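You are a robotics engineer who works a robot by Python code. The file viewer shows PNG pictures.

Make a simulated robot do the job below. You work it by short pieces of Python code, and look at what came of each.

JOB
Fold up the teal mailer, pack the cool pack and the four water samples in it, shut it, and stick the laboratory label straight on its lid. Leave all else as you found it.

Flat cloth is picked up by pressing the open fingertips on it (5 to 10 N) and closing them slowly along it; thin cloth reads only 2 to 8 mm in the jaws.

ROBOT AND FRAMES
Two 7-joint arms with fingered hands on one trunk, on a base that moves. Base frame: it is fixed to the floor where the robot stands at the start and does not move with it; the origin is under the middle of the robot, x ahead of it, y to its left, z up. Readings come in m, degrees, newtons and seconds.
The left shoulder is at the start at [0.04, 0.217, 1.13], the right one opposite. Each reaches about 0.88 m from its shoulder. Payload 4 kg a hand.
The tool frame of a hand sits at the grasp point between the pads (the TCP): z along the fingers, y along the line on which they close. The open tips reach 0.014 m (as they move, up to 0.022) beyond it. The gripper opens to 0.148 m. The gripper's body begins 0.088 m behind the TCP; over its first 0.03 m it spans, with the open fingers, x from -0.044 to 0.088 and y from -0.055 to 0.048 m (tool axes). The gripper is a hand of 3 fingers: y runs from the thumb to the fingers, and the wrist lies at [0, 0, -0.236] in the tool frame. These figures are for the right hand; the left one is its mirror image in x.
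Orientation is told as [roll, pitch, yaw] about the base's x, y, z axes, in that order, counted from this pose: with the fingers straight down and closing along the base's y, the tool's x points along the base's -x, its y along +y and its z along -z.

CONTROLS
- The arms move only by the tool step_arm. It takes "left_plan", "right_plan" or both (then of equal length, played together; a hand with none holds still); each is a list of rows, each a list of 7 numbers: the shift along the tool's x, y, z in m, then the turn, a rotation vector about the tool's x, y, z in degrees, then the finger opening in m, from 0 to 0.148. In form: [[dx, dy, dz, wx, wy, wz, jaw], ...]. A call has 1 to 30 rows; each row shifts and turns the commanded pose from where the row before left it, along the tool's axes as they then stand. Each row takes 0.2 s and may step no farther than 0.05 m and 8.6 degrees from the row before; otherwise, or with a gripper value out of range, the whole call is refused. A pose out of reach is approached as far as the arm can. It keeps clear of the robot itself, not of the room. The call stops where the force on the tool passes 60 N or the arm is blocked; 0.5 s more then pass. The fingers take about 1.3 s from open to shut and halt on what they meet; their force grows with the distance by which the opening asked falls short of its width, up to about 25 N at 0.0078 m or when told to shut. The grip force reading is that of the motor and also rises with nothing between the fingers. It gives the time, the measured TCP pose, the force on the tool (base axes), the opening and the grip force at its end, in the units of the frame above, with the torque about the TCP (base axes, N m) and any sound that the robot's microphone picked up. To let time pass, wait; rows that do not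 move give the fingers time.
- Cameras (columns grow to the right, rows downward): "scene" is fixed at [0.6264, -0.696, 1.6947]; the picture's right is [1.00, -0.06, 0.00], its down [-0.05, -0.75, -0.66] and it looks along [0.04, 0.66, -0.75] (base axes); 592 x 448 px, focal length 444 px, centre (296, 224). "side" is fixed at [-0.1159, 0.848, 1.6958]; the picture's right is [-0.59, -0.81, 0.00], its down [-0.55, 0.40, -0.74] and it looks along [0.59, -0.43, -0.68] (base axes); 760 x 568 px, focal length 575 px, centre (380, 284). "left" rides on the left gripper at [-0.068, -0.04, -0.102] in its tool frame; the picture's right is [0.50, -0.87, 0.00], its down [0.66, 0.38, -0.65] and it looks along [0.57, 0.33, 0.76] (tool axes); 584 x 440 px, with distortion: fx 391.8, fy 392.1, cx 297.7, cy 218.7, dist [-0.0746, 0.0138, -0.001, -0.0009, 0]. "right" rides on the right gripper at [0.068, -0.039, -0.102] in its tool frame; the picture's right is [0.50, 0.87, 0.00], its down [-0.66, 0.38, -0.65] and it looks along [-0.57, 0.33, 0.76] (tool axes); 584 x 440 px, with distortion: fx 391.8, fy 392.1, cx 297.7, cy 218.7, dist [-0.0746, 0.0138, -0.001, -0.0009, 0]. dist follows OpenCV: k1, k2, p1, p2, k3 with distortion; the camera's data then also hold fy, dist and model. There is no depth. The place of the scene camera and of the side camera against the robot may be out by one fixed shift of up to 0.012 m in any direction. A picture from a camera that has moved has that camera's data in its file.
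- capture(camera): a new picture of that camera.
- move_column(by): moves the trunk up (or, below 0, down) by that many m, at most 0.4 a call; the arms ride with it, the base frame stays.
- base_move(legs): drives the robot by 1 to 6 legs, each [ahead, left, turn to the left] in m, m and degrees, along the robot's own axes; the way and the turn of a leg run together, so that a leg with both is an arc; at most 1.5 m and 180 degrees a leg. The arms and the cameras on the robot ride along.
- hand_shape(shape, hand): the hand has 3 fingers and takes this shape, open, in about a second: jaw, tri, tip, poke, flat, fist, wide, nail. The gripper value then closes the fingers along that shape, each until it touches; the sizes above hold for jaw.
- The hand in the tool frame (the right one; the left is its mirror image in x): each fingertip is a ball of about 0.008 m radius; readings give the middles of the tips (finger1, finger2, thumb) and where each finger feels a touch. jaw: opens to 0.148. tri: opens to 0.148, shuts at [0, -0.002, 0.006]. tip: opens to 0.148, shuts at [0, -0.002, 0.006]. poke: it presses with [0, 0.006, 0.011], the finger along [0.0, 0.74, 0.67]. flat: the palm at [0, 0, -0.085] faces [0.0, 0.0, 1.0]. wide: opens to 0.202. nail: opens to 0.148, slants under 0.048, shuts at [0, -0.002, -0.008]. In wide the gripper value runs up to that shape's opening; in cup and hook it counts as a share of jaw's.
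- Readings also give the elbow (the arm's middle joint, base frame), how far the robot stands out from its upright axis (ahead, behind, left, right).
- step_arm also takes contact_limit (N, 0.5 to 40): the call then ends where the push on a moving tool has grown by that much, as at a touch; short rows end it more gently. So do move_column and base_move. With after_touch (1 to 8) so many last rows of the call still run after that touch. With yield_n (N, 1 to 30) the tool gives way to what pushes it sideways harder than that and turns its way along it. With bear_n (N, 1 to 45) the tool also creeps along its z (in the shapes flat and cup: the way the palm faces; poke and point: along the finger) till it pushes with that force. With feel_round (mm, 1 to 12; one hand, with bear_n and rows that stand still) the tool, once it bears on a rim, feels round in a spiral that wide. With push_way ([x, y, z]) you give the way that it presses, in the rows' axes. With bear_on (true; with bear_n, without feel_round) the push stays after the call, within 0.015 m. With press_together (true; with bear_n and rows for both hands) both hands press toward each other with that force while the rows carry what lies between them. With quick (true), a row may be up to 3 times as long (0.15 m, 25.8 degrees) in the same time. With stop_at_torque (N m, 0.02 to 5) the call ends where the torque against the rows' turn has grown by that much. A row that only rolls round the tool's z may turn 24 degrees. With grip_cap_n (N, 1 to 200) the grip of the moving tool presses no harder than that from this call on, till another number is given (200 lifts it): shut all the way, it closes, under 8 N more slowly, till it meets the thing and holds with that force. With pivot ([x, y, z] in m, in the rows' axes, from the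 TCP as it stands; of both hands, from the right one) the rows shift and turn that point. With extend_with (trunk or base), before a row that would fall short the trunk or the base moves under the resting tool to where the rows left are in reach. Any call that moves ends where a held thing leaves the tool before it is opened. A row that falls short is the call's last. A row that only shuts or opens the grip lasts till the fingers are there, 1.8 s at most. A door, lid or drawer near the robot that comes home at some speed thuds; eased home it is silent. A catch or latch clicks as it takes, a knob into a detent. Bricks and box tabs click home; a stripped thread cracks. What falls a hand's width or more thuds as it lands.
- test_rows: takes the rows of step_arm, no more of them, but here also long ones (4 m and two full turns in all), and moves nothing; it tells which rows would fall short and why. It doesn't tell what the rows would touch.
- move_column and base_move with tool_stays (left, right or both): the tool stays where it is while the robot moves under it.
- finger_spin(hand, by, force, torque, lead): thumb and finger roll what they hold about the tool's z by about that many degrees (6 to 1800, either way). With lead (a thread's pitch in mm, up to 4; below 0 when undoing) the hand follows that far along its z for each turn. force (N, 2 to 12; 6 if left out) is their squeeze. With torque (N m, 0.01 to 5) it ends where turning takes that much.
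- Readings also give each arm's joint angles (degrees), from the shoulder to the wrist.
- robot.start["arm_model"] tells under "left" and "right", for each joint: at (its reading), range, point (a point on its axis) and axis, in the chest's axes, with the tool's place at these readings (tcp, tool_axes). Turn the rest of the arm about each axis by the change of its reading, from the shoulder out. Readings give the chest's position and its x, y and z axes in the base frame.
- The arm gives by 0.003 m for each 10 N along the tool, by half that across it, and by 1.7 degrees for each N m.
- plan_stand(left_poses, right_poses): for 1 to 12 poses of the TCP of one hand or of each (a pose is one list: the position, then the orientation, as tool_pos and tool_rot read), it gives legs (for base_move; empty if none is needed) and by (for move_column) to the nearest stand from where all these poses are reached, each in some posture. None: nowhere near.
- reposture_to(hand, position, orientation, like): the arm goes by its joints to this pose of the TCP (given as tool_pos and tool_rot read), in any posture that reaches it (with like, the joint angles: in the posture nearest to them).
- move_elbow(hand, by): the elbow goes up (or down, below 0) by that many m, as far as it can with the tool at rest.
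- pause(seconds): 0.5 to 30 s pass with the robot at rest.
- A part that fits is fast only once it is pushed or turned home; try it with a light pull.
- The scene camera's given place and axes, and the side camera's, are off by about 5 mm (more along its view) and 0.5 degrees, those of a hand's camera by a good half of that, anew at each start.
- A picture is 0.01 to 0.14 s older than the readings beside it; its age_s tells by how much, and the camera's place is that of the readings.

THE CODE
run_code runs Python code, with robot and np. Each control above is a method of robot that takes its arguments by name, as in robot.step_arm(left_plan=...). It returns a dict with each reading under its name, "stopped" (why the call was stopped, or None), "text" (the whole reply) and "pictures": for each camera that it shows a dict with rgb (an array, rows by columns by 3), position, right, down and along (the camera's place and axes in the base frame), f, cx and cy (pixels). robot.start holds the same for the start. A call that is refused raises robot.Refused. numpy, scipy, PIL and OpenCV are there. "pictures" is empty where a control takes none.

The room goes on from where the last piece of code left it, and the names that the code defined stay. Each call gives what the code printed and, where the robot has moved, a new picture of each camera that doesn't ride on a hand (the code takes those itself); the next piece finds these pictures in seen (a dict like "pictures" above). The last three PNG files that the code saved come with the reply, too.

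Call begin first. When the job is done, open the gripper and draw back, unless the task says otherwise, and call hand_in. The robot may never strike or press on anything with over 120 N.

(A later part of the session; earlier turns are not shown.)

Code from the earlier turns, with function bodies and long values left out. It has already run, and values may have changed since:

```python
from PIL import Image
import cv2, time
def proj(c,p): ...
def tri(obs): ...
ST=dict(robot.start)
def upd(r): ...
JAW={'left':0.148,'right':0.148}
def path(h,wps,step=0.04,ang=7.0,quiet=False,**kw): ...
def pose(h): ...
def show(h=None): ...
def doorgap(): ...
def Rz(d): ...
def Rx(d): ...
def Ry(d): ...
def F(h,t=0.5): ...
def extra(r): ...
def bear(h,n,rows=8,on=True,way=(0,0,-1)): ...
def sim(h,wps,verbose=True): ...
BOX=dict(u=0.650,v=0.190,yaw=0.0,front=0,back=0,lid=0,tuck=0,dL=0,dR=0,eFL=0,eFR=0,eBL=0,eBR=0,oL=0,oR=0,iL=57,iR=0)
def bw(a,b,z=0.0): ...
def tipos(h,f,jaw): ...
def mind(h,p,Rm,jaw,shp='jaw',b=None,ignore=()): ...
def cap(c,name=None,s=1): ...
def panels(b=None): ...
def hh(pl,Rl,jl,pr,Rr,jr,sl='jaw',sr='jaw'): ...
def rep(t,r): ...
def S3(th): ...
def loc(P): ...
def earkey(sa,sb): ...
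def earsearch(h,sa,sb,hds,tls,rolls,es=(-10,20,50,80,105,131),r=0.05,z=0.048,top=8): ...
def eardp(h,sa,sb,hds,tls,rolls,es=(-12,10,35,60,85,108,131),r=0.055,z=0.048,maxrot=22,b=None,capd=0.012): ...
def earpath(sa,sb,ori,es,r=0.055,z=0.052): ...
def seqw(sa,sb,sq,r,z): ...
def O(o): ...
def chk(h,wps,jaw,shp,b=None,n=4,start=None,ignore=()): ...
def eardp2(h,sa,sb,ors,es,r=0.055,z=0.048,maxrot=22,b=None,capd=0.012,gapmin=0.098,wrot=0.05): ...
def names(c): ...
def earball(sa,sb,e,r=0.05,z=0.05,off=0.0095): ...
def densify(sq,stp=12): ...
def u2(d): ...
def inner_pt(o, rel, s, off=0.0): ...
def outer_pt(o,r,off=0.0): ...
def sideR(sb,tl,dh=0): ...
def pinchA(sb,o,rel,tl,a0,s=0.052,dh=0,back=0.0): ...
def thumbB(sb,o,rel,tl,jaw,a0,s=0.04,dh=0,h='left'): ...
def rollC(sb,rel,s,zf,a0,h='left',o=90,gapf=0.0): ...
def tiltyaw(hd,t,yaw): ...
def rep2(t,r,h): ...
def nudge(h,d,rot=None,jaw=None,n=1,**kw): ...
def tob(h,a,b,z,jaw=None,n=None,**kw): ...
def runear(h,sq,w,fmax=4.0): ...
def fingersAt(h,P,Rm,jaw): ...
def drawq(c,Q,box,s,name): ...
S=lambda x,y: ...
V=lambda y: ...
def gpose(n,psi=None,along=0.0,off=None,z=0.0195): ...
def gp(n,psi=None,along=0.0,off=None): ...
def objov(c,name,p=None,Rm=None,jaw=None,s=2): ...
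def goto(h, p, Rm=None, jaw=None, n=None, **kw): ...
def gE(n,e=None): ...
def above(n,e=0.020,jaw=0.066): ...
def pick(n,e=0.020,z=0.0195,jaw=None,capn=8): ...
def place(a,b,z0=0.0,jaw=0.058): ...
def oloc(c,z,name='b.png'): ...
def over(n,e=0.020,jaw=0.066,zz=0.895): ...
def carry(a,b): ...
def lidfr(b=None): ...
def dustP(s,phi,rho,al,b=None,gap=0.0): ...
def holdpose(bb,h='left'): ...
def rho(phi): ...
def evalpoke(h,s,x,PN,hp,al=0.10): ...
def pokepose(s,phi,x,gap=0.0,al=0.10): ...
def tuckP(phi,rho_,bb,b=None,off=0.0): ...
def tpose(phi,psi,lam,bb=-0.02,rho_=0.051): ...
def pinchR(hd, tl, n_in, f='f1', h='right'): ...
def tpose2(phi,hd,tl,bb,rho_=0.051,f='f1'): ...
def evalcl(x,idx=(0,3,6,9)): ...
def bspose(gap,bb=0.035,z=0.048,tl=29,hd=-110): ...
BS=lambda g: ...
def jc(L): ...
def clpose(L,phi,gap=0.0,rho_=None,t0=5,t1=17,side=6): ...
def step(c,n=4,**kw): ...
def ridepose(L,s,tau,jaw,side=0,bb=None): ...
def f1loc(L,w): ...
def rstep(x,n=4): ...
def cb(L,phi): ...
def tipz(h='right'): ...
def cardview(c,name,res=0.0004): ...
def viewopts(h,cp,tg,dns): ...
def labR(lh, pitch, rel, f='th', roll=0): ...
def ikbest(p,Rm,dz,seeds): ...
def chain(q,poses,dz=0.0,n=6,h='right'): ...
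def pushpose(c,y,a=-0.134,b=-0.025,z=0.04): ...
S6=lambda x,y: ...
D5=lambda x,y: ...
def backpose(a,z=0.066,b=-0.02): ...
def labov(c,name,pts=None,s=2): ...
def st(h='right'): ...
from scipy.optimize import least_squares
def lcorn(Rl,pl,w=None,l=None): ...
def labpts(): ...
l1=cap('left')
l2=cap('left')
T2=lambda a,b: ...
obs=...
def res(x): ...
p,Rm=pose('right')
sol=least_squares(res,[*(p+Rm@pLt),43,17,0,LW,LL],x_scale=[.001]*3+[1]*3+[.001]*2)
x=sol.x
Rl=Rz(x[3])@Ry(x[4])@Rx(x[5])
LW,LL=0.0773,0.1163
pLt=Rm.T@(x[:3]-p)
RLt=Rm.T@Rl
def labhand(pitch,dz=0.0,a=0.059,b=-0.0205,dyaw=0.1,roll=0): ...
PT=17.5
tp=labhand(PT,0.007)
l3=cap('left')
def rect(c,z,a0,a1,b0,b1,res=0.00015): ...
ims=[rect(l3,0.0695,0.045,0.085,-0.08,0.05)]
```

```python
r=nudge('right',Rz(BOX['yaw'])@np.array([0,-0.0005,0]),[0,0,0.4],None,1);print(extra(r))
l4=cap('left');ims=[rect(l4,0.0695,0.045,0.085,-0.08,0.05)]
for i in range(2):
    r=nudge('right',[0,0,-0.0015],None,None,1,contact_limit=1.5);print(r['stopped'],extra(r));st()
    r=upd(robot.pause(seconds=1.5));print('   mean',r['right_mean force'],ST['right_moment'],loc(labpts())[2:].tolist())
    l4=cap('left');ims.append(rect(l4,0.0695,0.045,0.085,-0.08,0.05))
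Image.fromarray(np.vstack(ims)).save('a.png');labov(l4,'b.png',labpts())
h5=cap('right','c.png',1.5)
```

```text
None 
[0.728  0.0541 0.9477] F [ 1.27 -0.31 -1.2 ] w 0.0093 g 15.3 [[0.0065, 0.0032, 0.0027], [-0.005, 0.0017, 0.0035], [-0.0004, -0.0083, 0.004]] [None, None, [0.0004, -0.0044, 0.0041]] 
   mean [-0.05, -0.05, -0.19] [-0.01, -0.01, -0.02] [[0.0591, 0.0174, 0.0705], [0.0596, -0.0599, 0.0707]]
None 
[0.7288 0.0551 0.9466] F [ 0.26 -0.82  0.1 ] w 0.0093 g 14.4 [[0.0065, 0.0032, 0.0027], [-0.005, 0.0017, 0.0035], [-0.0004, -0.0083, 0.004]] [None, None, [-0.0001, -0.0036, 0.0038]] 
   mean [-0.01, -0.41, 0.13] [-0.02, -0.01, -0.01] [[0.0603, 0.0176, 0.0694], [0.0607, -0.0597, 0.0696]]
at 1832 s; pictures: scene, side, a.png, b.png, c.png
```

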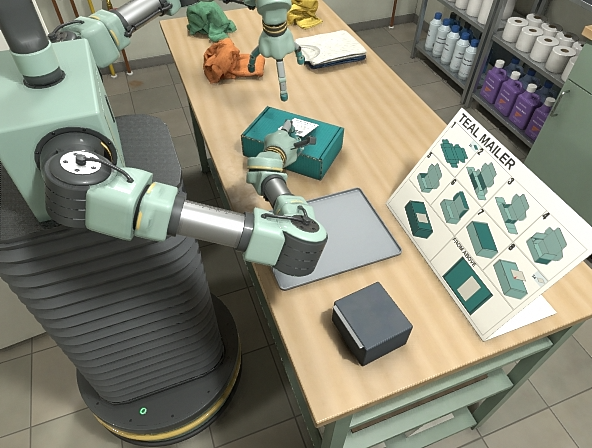

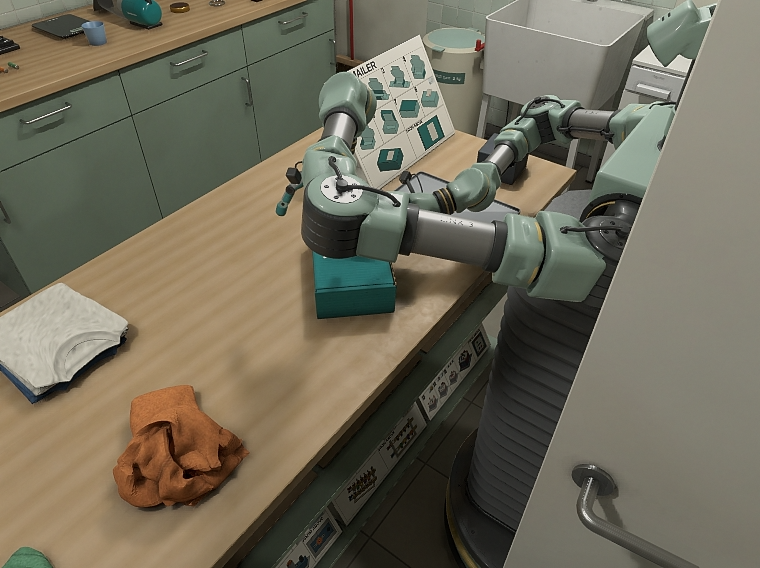

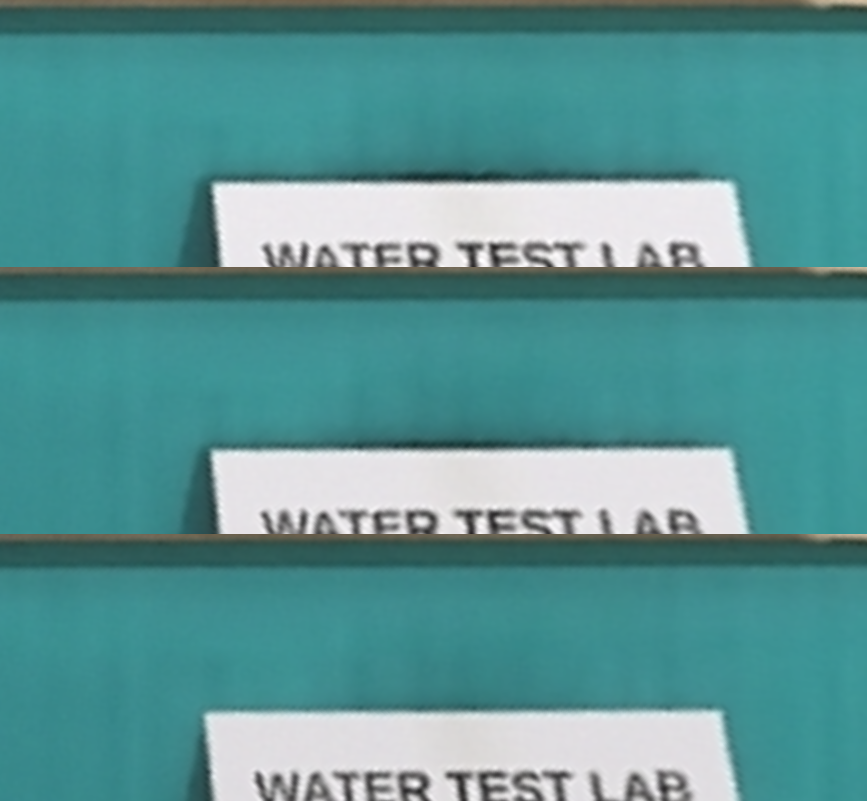

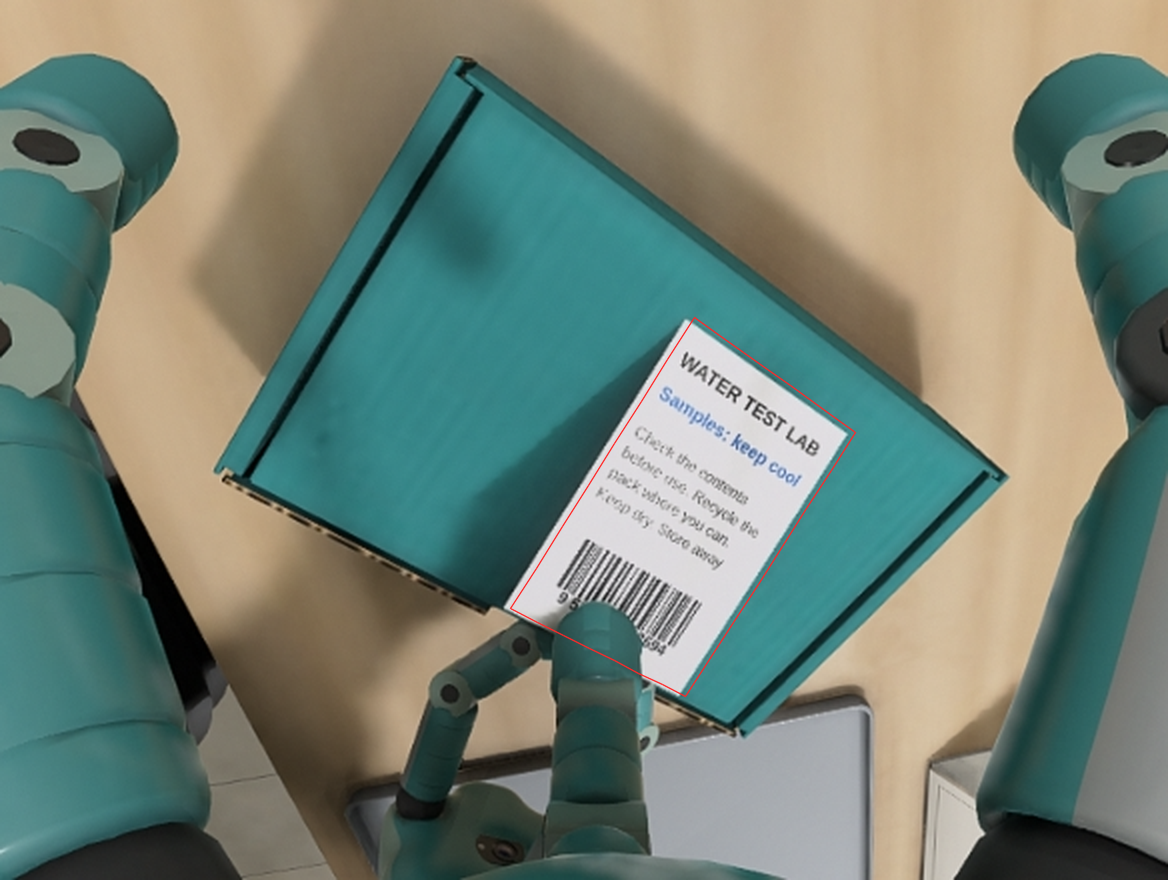

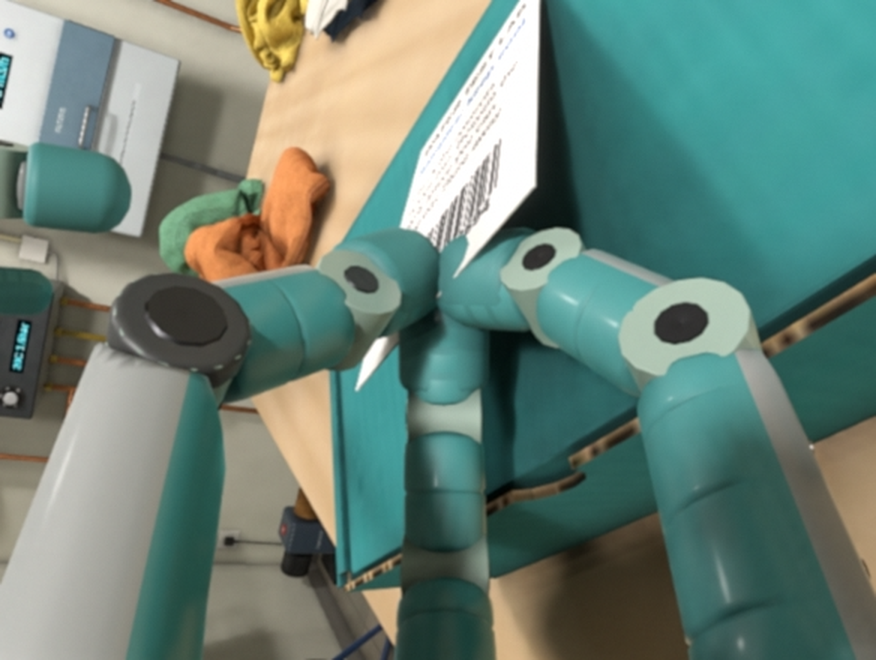

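```python
JP=0.04;Rp=V(BOX['yaw']+90)
def pinp(a,b,z,Rm=Rp,j=JP): # a,b: midpoint of the two finger balls; z: height of their underside
    m=(tipos('left','f1',j)+tipos('left','f2',j))/2
    return bw(a,b,z+0.008)-Rm@m
pa=pinp(0.053,-0.02,0.12);pb=pinp(0.053,-0.02,0.085)
w=[(pa+[0,0,0.04],Rp,JP),(pa,Rp,JP),(pb,Rp,JP)];sim('left',w)
print([hh(q[0],Rp,JP,*pose('right'),0.02) for q in w],hh(pinp(0.053,-0.02,0.072),Rp,JP,*pose('right'),0.02),mind('left',pinp(0.053,-0.02,0.0745),Rp,JP))
r=path('left',[(None,None,JP)]*1,quiet=True)
r=path('left',w[:2],step=0.02,ang=4);r=goto('left',pb,Rp,contact_limit=2);show();print(doorgap())
l5=cap('left');labov(l5,'a.png',labpts());h5=cap('right','b.png',1.5)
```

```text
q [  92   24  -80   66 -137  125   41] el [0.59 0.3  1.2 ] err 0.000
   q [  87   24  -79   67 -138  121   44] el [0.59 0.3  1.18] err 0.000
   q [  84   24  -78   67 -139  118   45] el [0.59 0.3  1.15] err 0.000
  worst 0.000 doorgap 0.203 | every row is in reach
[(0.091, 'f1.d', 'th.d'), (0.079, 'f1.d', 'th.tip'), (0.075, 'f1.m', 'th.tip')] (0.075, 'f1.m', 'th.tip') (np.float64(0.0014499236209902593), 'lid/f1.tip')
L p [0.8151 0.134  0.9802] r [  0.2   0.2 133. ] F [ 0.2 -0.6  0.1] w 0.0412 g 0.1 el [0.59 0.3  1.18] q [  88   25  -78   68 -138  123   44]
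L p [0.8132 0.1357 0.9402] r [ -0.1   0.  133.3] F [-0.5  0.1 -0.8] w 0.0412 g 0.1 el [0.59 0.3  1.15] q [  84   25  -78   70 -139  119   46]
R p [0.7288 0.0549 0.9467] r [-75.2  -1.9 143.3] F [-0.1 -0.9 -0.4] w 0.0093 g 14.8 el [ 0.56 -0.4   1.07] q [  72   28 -101  114   -2  -41  -80]
0.204
at 1839 s; pictures: scene, side, a.png, b.png
```

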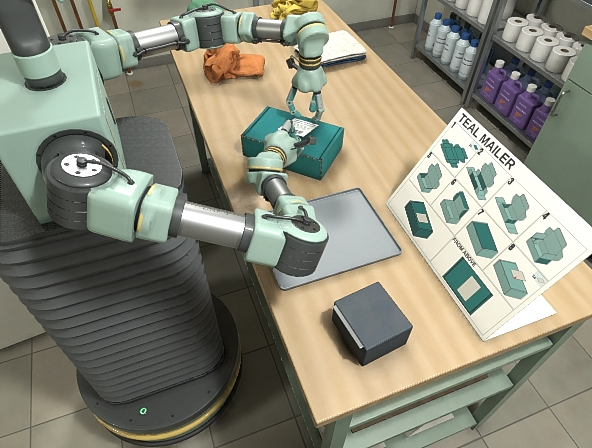

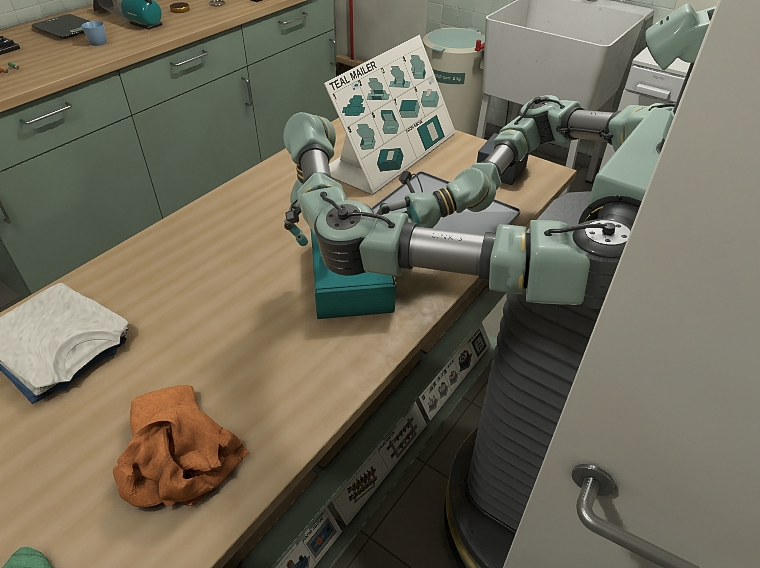

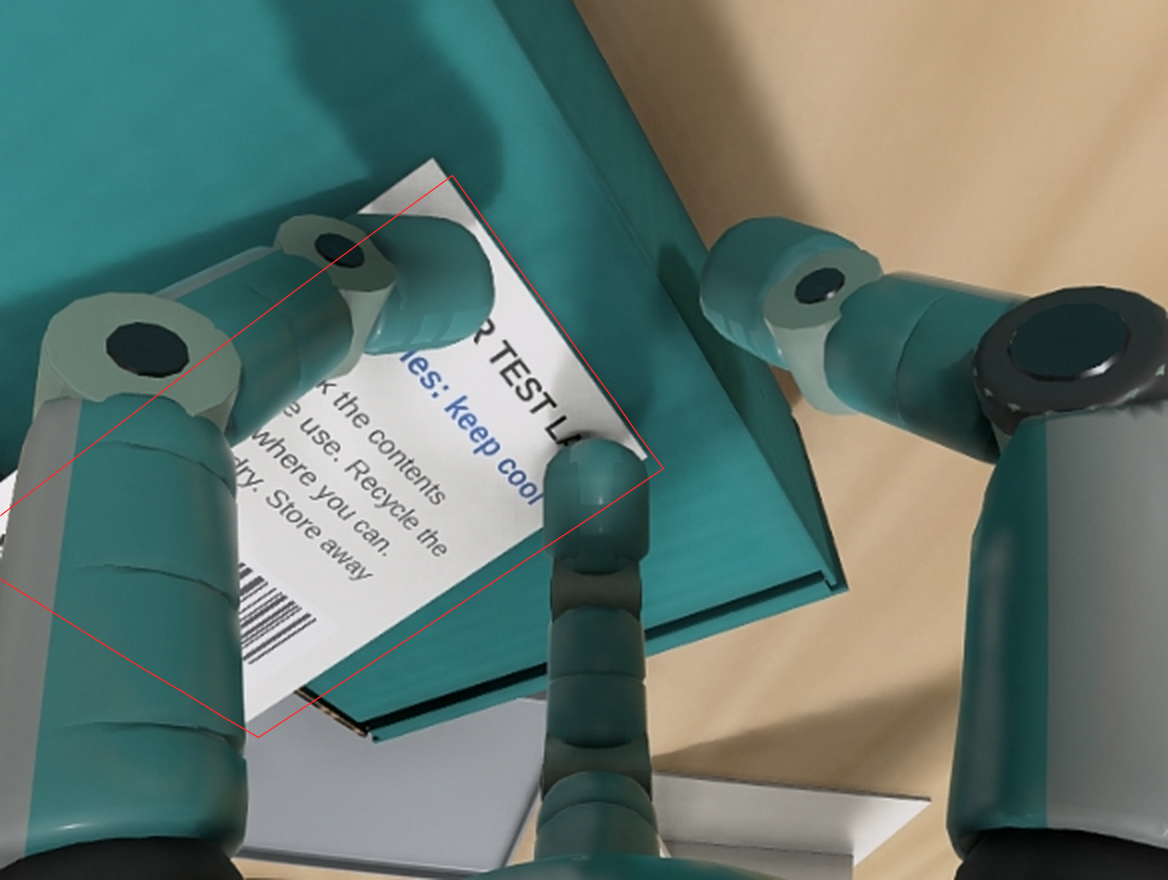

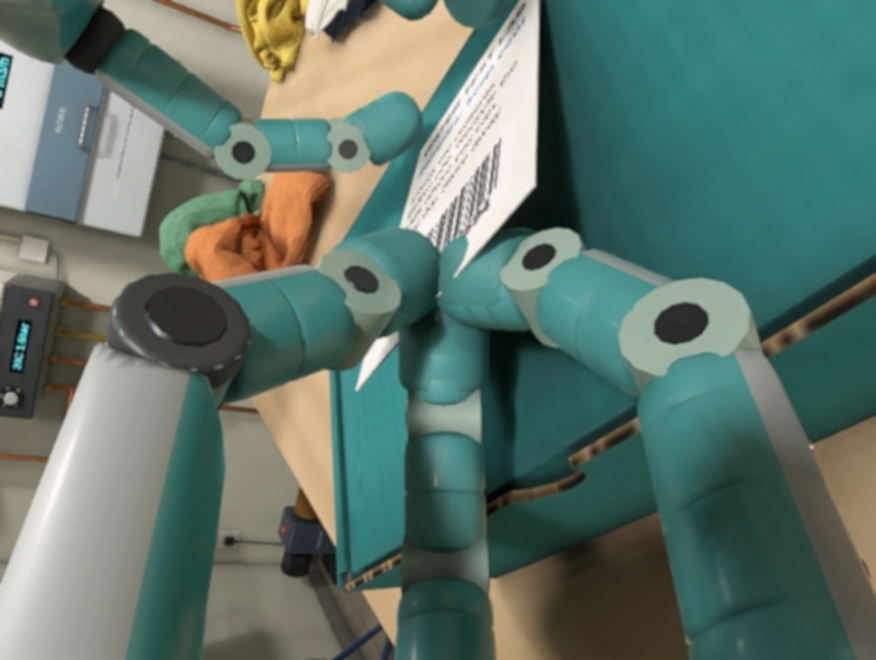

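```python
r=goto('left',pinp(0.0515,-0.017,0.081),Rp,contact_limit=2);show('left')
r=nudge('left',[0,0,-0.012],None,None,8,contact_limit=1.5);print(r['stopped'],extra(r))
st('left');st('right')
p,Rm=pose('left');print([loc(p+Rm@np.array(t)) for t in ST['left_fingertips']])
l5=cap('left');labov(l5,'a.png',labpts());h5=cap('right','b.png',1.5)
```

```text
L p [0.8113 0.1379 0.9386] r [ -0.1   0.  133.3] F [-0.4  0.1 -0.1] w 0.0412 g 0.2 el [0.58 0.3  1.15] q [  84   26  -78   70 -139  119   47]
stopped in row 6 (left hand): the force on the tool changed by as much as was asked; the commanded pose now lies on the row's line, as far along as the tool got stopped in row 6 (left hand): the force on the tool changed by as much as was asked; the commanded pose now lies on the row's line, as far along as the tool got
[0.8116 0.1369 0.9351] F [-0.13 -0.06 -0.4 ] w 0.0417 g 0.2 [[-0.0242, 0.0141, 0.0055], [0.0239, 0.014, 0.0056], [-0.0001, -0.0275, 0.0051]] None 
[0.7288 0.0549 0.9467] F [ 0.92 -0.4  -0.3 ] w 0.0093 g 15.1 [[0.0065, 0.0032, 0.0027], [-0.005, 0.0017, 0.0035], [-0.0004, -0.0083, 0.004]] [None, None, [-0.0004, -0.0049, 0.0037]] 
[array([0.0519, 0.007 , 0.0862]), array([ 0.0521, -0.0411,  0.086 ]), array([ 0.0935, -0.017 ,  0.0866])]
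at 1843 s; pictures: scene, side, a.png, b.png
```

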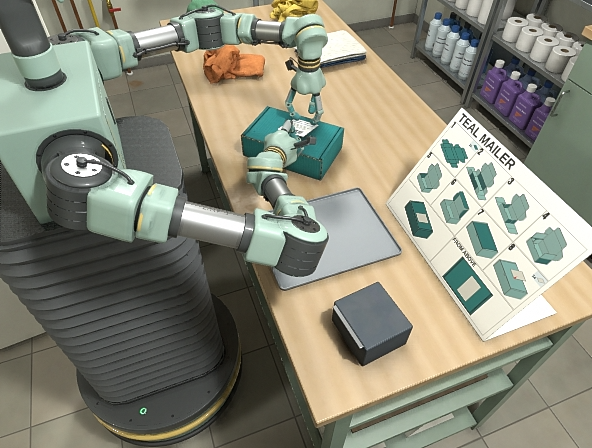

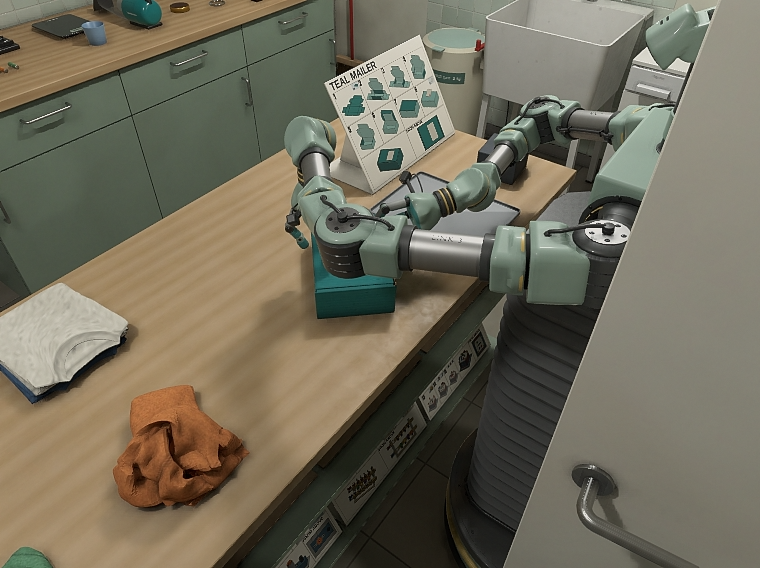

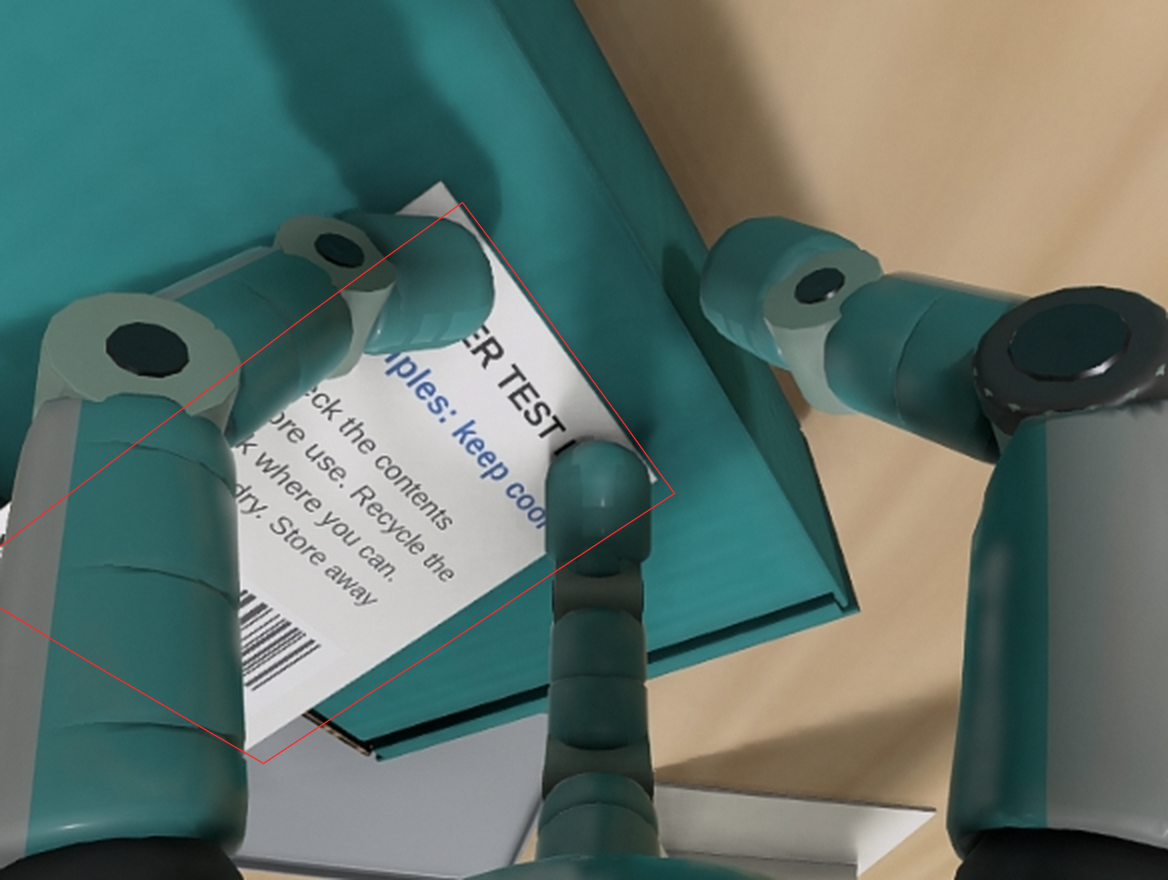

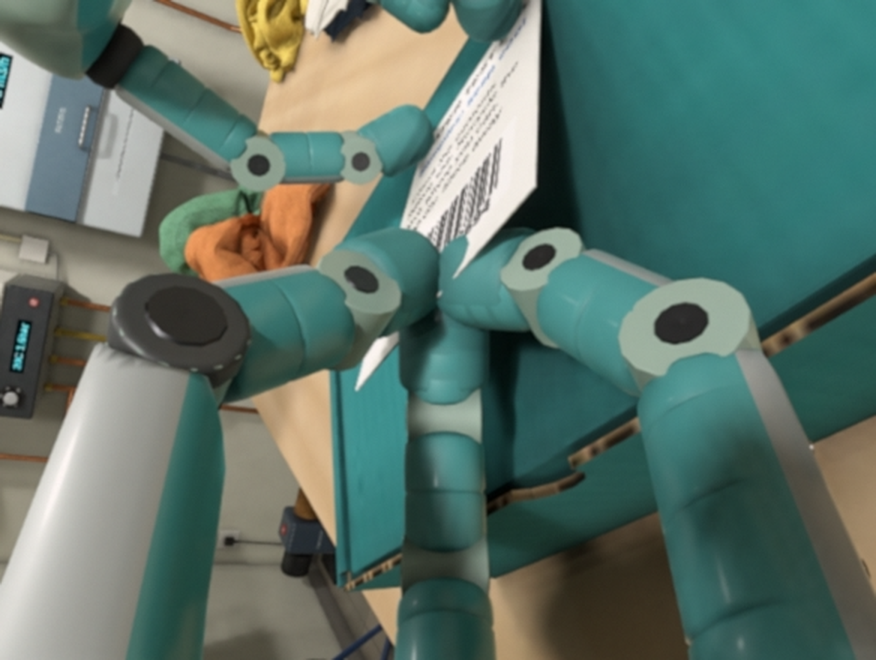

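```python
r=bear('left',3,rows=10,on=True)
st('left');st('right')
r=upd(robot.pause(seconds=1.0));print(r['left_mean force'],r['right_mean force'],r['right_moment'])
p,Rm=pose('left');print([loc(p+Rm@np.array(t)) for t in ST['left_fingertips']])
l5=cap('left');labov(l5,'a.png',labpts());h5=cap('right','b.png',1.5)
```

```text
[0.8118 0.1371 0.9348] F [0.72 0.61 4.2 ] w 0.0403 g 0.1 [[-0.0242, 0.0143, 0.0062], [0.0239, 0.014, 0.0056], [-0.0001, -0.0275, 0.0051]] [[-0.0214, 0.0171, 0.0147], [0.0217, 0.0181, 0.0149], None] 
[0.7275 0.0543 0.9464] F [ 0.22 -0.28 -0.8 ] w 0.0093 g 14.9 [[0.0065, 0.0032, 0.0027], [-0.005, 0.0017, 0.0035], [-0.0004, -0.0083, 0.004]] [None, None, [0.0004, -0.0036, 0.0039]] 
[0.77, 1.21, 2.99] [-0.54, -0.26, -0.31] [0.04, 0.02, 0.0]
[array([0.0509, 0.008 , 0.0849]), array([ 0.0524, -0.0409,  0.0857]), array([ 0.0938, -0.0168,  0.0862])]
at 1847 s; pictures: scene, side, a.png, b.png
```

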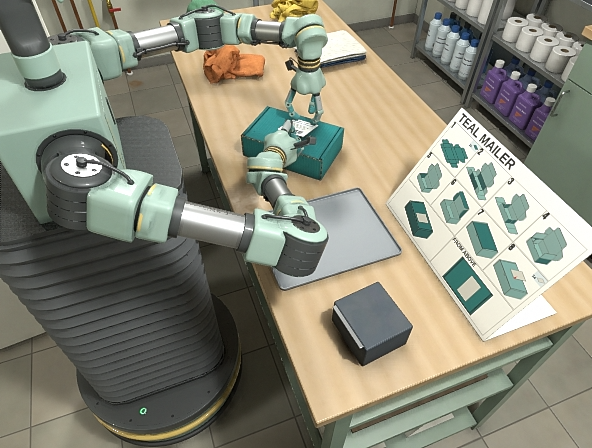

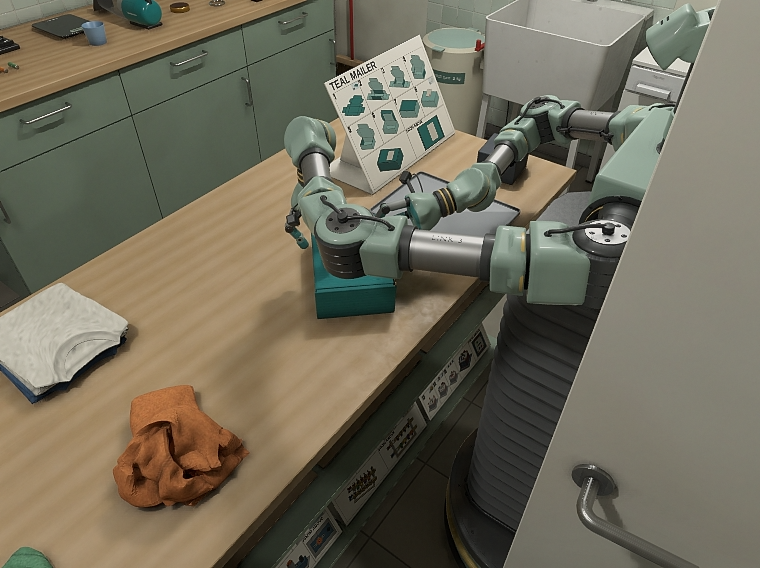

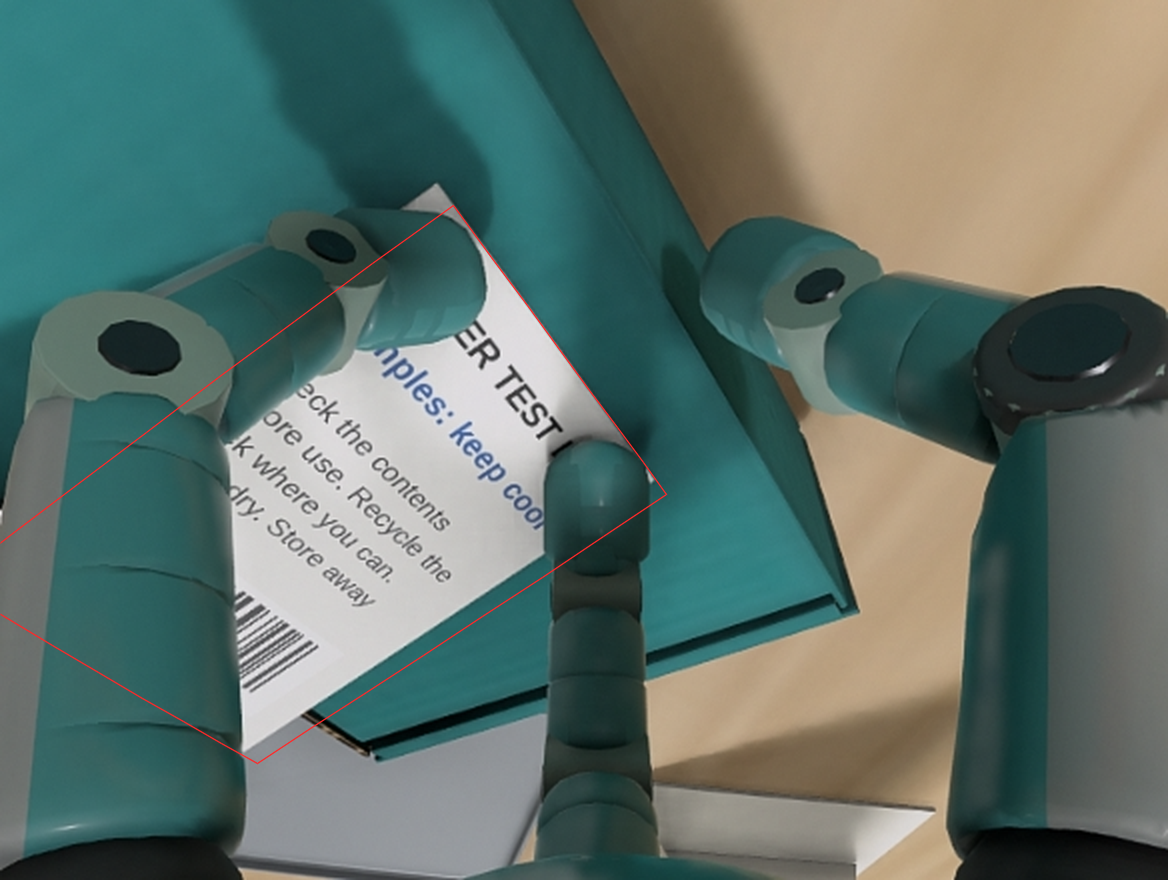

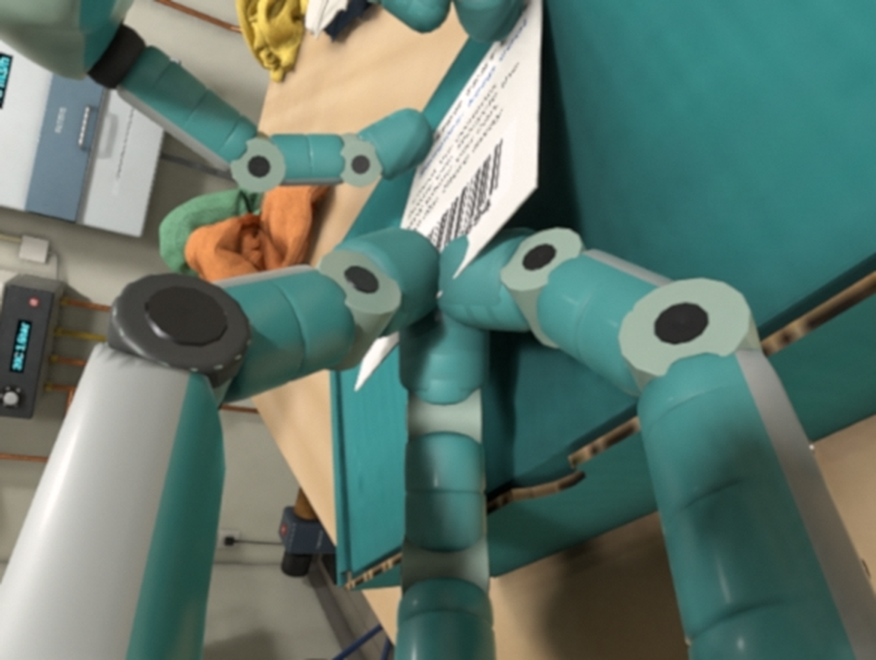

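```python
r=upd(robot.step_arm(right_plan=[[0,0,0,0,0,0,j] for j in (0.010,0.014,0.018,0.020,0.020)]));JAW['right']=0.02;print(extra(r))
st('right');st('left')
l6=cap('left');labov(l6,'a.png',labpts());h6=cap('right','b.png',1.5)
```

```text
[0.7275 0.0543 0.9465] F [-0.86  0.28 -0.7 ] w 0.0162 g 0.0 [[0.0087, 0.0049, 0.0033], [-0.0093, 0.0053, 0.0026], [-0.0004, -0.0131, 0.0035]] None 
[0.8118 0.1372 0.9344] F [0.63 0.   0.8 ] w 0.0417 g 0.0 [[-0.0241, 0.0145, 0.0051], [0.0239, 0.014, 0.0056], [-0.0001, -0.0275, 0.0051]] [None, [0.0207, 0.017, 0.0147], None]
at 1849 s; pictures: scene, side, a.png, b.png
```

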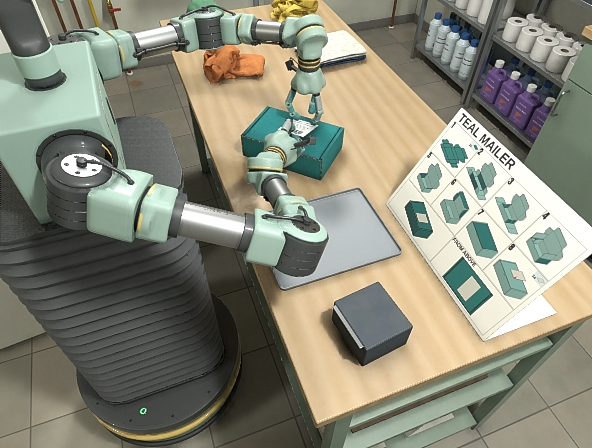

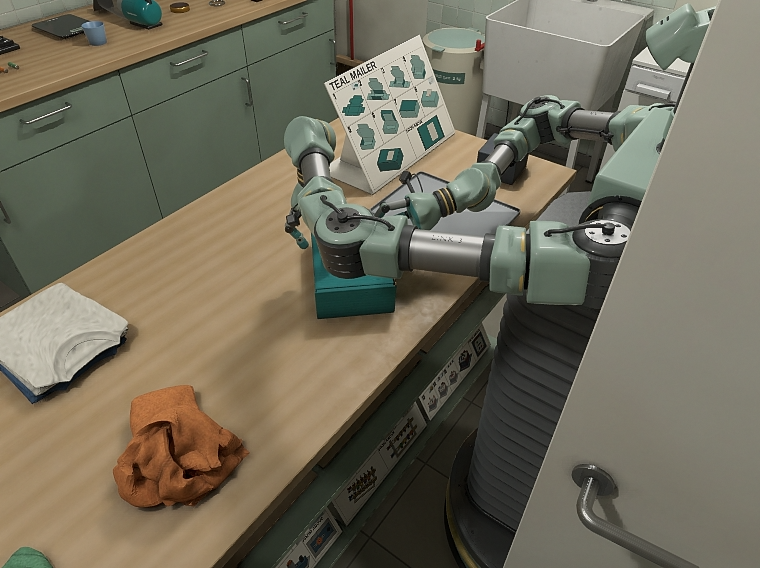

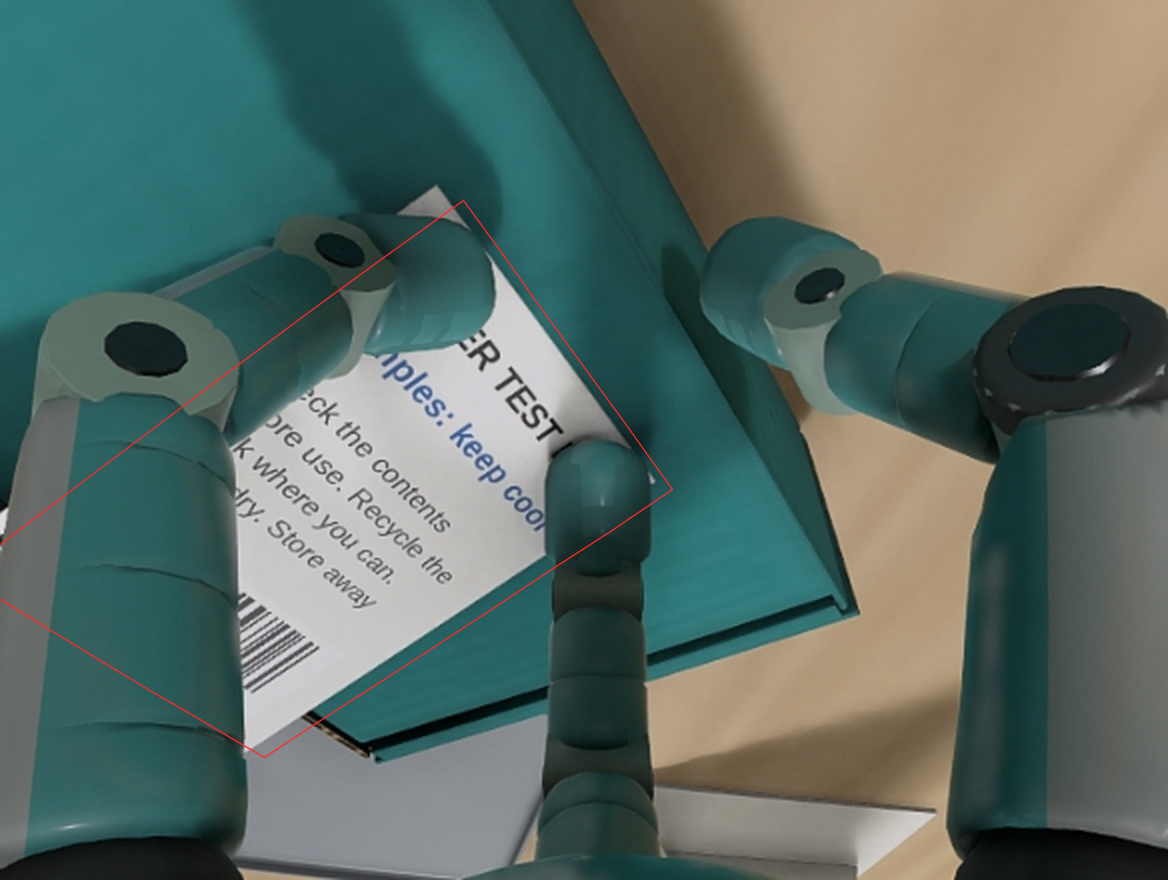

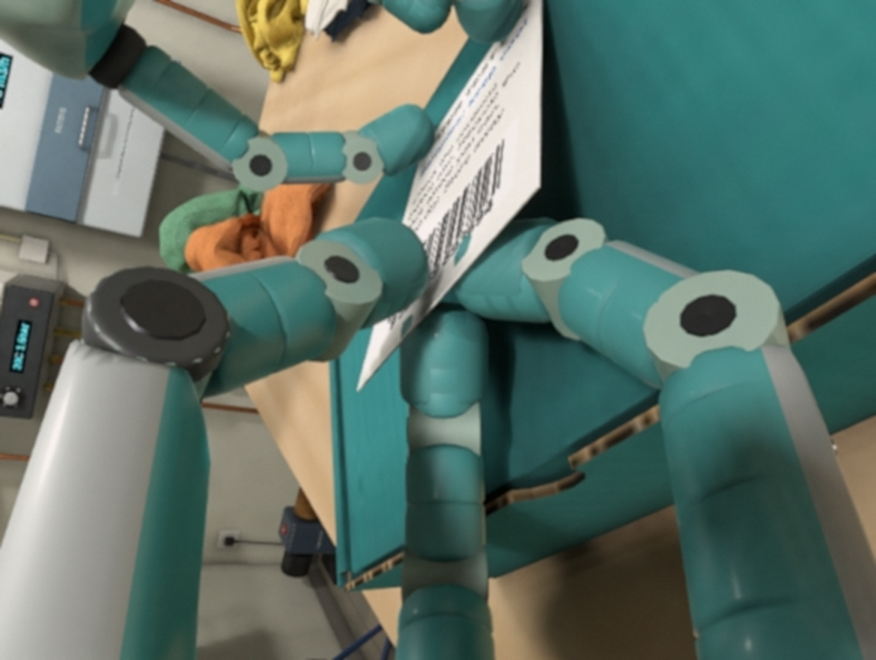

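```python
r=bear('left',3,rows=8,on=True);st('left')
back=Rz(BOX['yaw'])@np.array([-1,0,0.12])
ims=[]
for i in range(2):
    r=nudge('right',0.005*back,None,None,3);print(extra(r));st('right');st('left')
    h6=cap('right');ims.append(h6['rgb'][0:300,180:440])
Image.fromarray(np.hstack(ims)).resize((520*2,600),Image.LANCZOS).save('b.png')
l6=cap('left','a.png',1.5)
```

```text
[0.8119 0.1369 0.9345] F [0.85 0.04 2.2 ] w 0.0406 g 0.0 [[-0.024, 0.0137, 0.0064], [0.0239, 0.014, 0.0056], [-0.0001, -0.0275, 0.0051]] [[-0.0211, 0.0169, 0.0149], [0.0213, 0.0163, 0.0151], None] 

[0.7247 0.0506 0.9474] F [-0.51  0.06  0.1 ] w 0.0194 g 0.1 [[0.0119, 0.0069, 0.0042], [-0.0118, 0.0065, 0.0046], [0.0001, -0.0149, 0.0052]] None 
[0.8111 0.1369 0.9337] F [ 1.14 -0.05  3.8 ] w 0.0409 g 0.1 [[-0.0252, 0.0134, 0.0061], [0.0251, 0.0141, 0.0062], [-0.0001, -0.0275, 0.0051]] [[-0.0211, 0.0176, 0.0148], [0.0211, 0.0184, 0.0151], None] 

[0.7214 0.0468 0.9482] F [ 0.48 -0.15  1.1 ] w 0.0194 g 0.0 [[0.0133, 0.007, 0.0037], [-0.0118, 0.0065, 0.0046], [0.0001, -0.0149, 0.0052]] None 
[0.8109 0.1371 0.9337] F [-0.64  0.63  3.5 ] w 0.0414 g 0.1 [[-0.0241, 0.0147, 0.0056], [0.0248, 0.0128, 0.0059], [-0.0001, -0.0275, 0.0051]] [[-0.0204, 0.0182, 0.015], [0.0206, 0.0173, 0.0147], None]
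at 1857 s; pictures: scene, side, b.png, a.png
```

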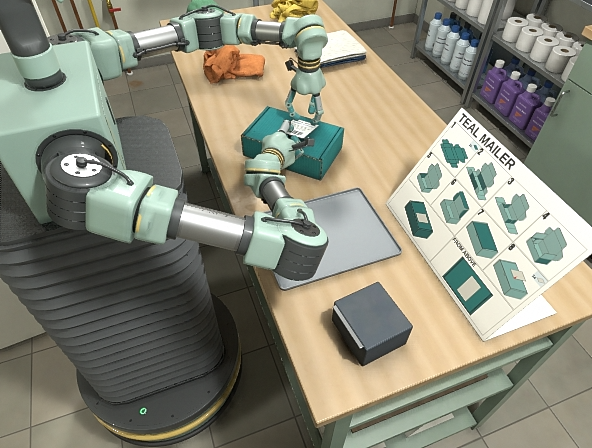

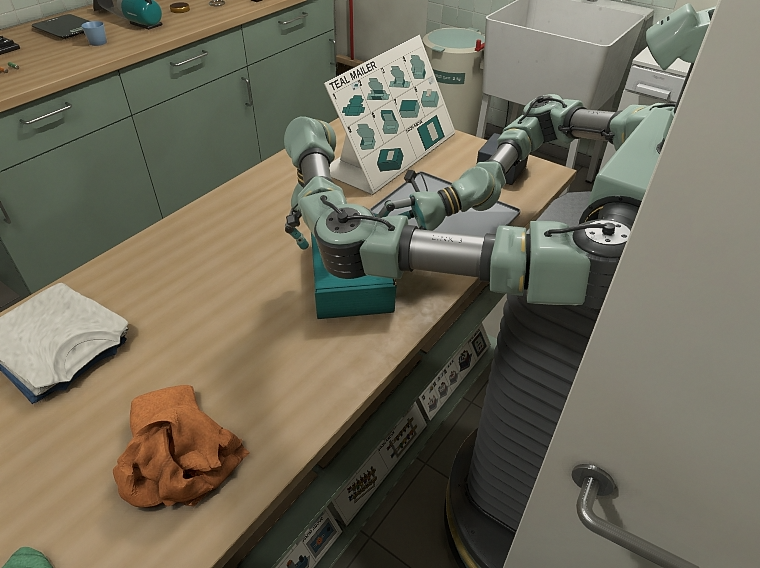

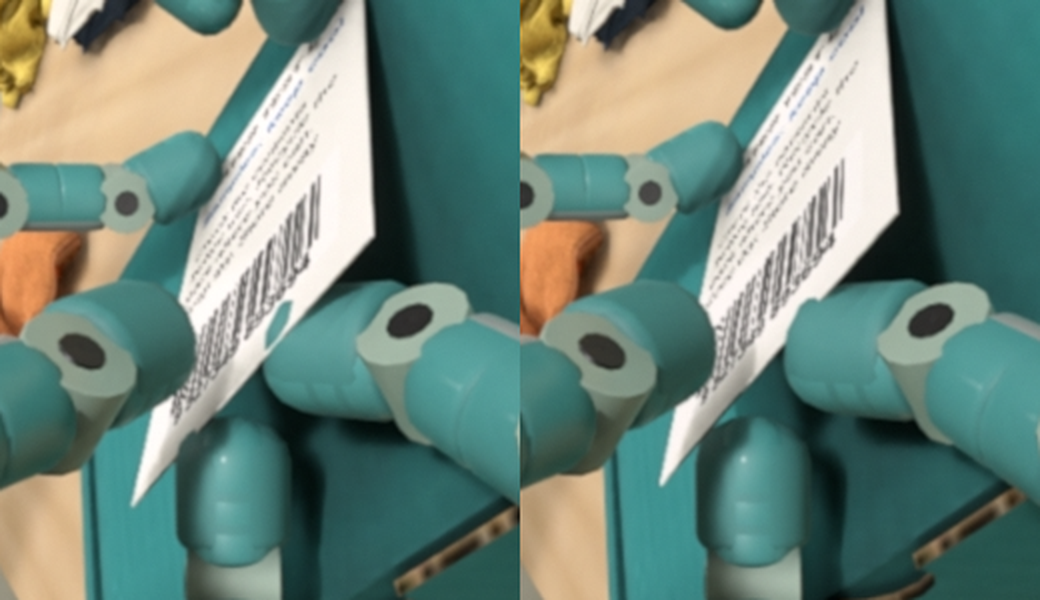

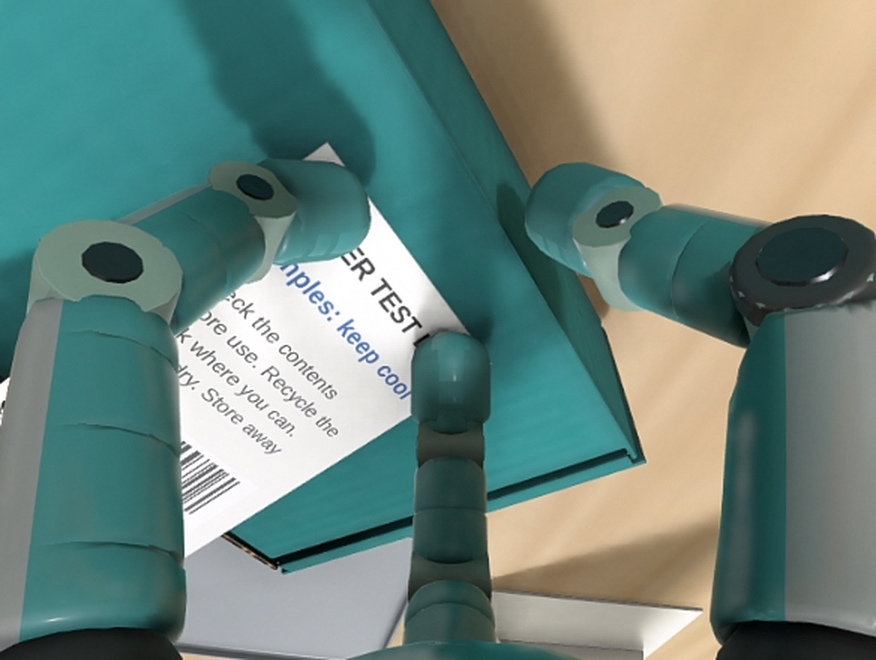

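```python
ims=[]
for d,n in ((0.004,3),(0.005,3),(0.012,3)):
    r=nudge('right',d*back,None,None,n);print(extra(r));st('right');st('left')
    h6=cap('right');ims.append(h6['rgb'][0:300,180:440])
Image.fromarray(np.hstack(ims)).resize((int(780*1.6),480),Image.LANCZOS).save('b.png')
l6=cap('left','a.png',1.5)
```

```text
[0.7191 0.0441 0.9486] F [-0.98  0.53  0.4 ] w 0.0194 g 0.1 [[0.0133, 0.007, 0.0037], [-0.0118, 0.0065, 0.0046], [0.0001, -0.0149, 0.0052]] None 
[0.811  0.1369 0.9335] F [ 0.35 -0.22  2.3 ] w 0.0415 g 0.1 [[-0.0241, 0.0147, 0.0056], [0.0238, 0.0141, 0.0058], [-0.0001, -0.0275, 0.0051]] [[-0.0214, 0.0184, 0.0152], [0.0211, 0.0186, 0.0149], None] 

[0.7141 0.0408 0.9494] F [-0.09 -0.29 -0.3 ] w 0.0192 g 0.0 [[0.0151, 0.0073, 0.0063], [-0.0156, 0.0089, 0.0059], [-0.0001, -0.0177, 0.0059]] None 
[0.8109 0.1359 0.9315] F [-0.79 -0.16  2.  ] w 0.0416 g 0.1 [[-0.0241, 0.0147, 0.0056], [0.0239, 0.0139, 0.0061], [-0.0001, -0.0275, 0.0051]] [[-0.0249, 0.012, 0.0151], [0.0242, 0.0123, 0.0144], None] 

[0.7058 0.0349 0.9504] F [ 1.01 -0.12 -0.7 ] w 0.0192 g 0.0 [[0.0151, 0.0073, 0.0063], [-0.0156, 0.0089, 0.0059], [-0.0001, -0.0177, 0.0059]] None 
[0.8109 0.1361 0.9318] F [0.25 0.13 3.3 ] w 0.0401 g 0.0 [[-0.0244, 0.0141, 0.0058], [0.0239, 0.0139, 0.0061], [-0.0001, -0.0275, 0.0051]] [[-0.0249, 0.0111, 0.015], [0.0241, 0.0112, 0.0148], None]
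at 1863 s; pictures: scene, side, b.png, a.png
```

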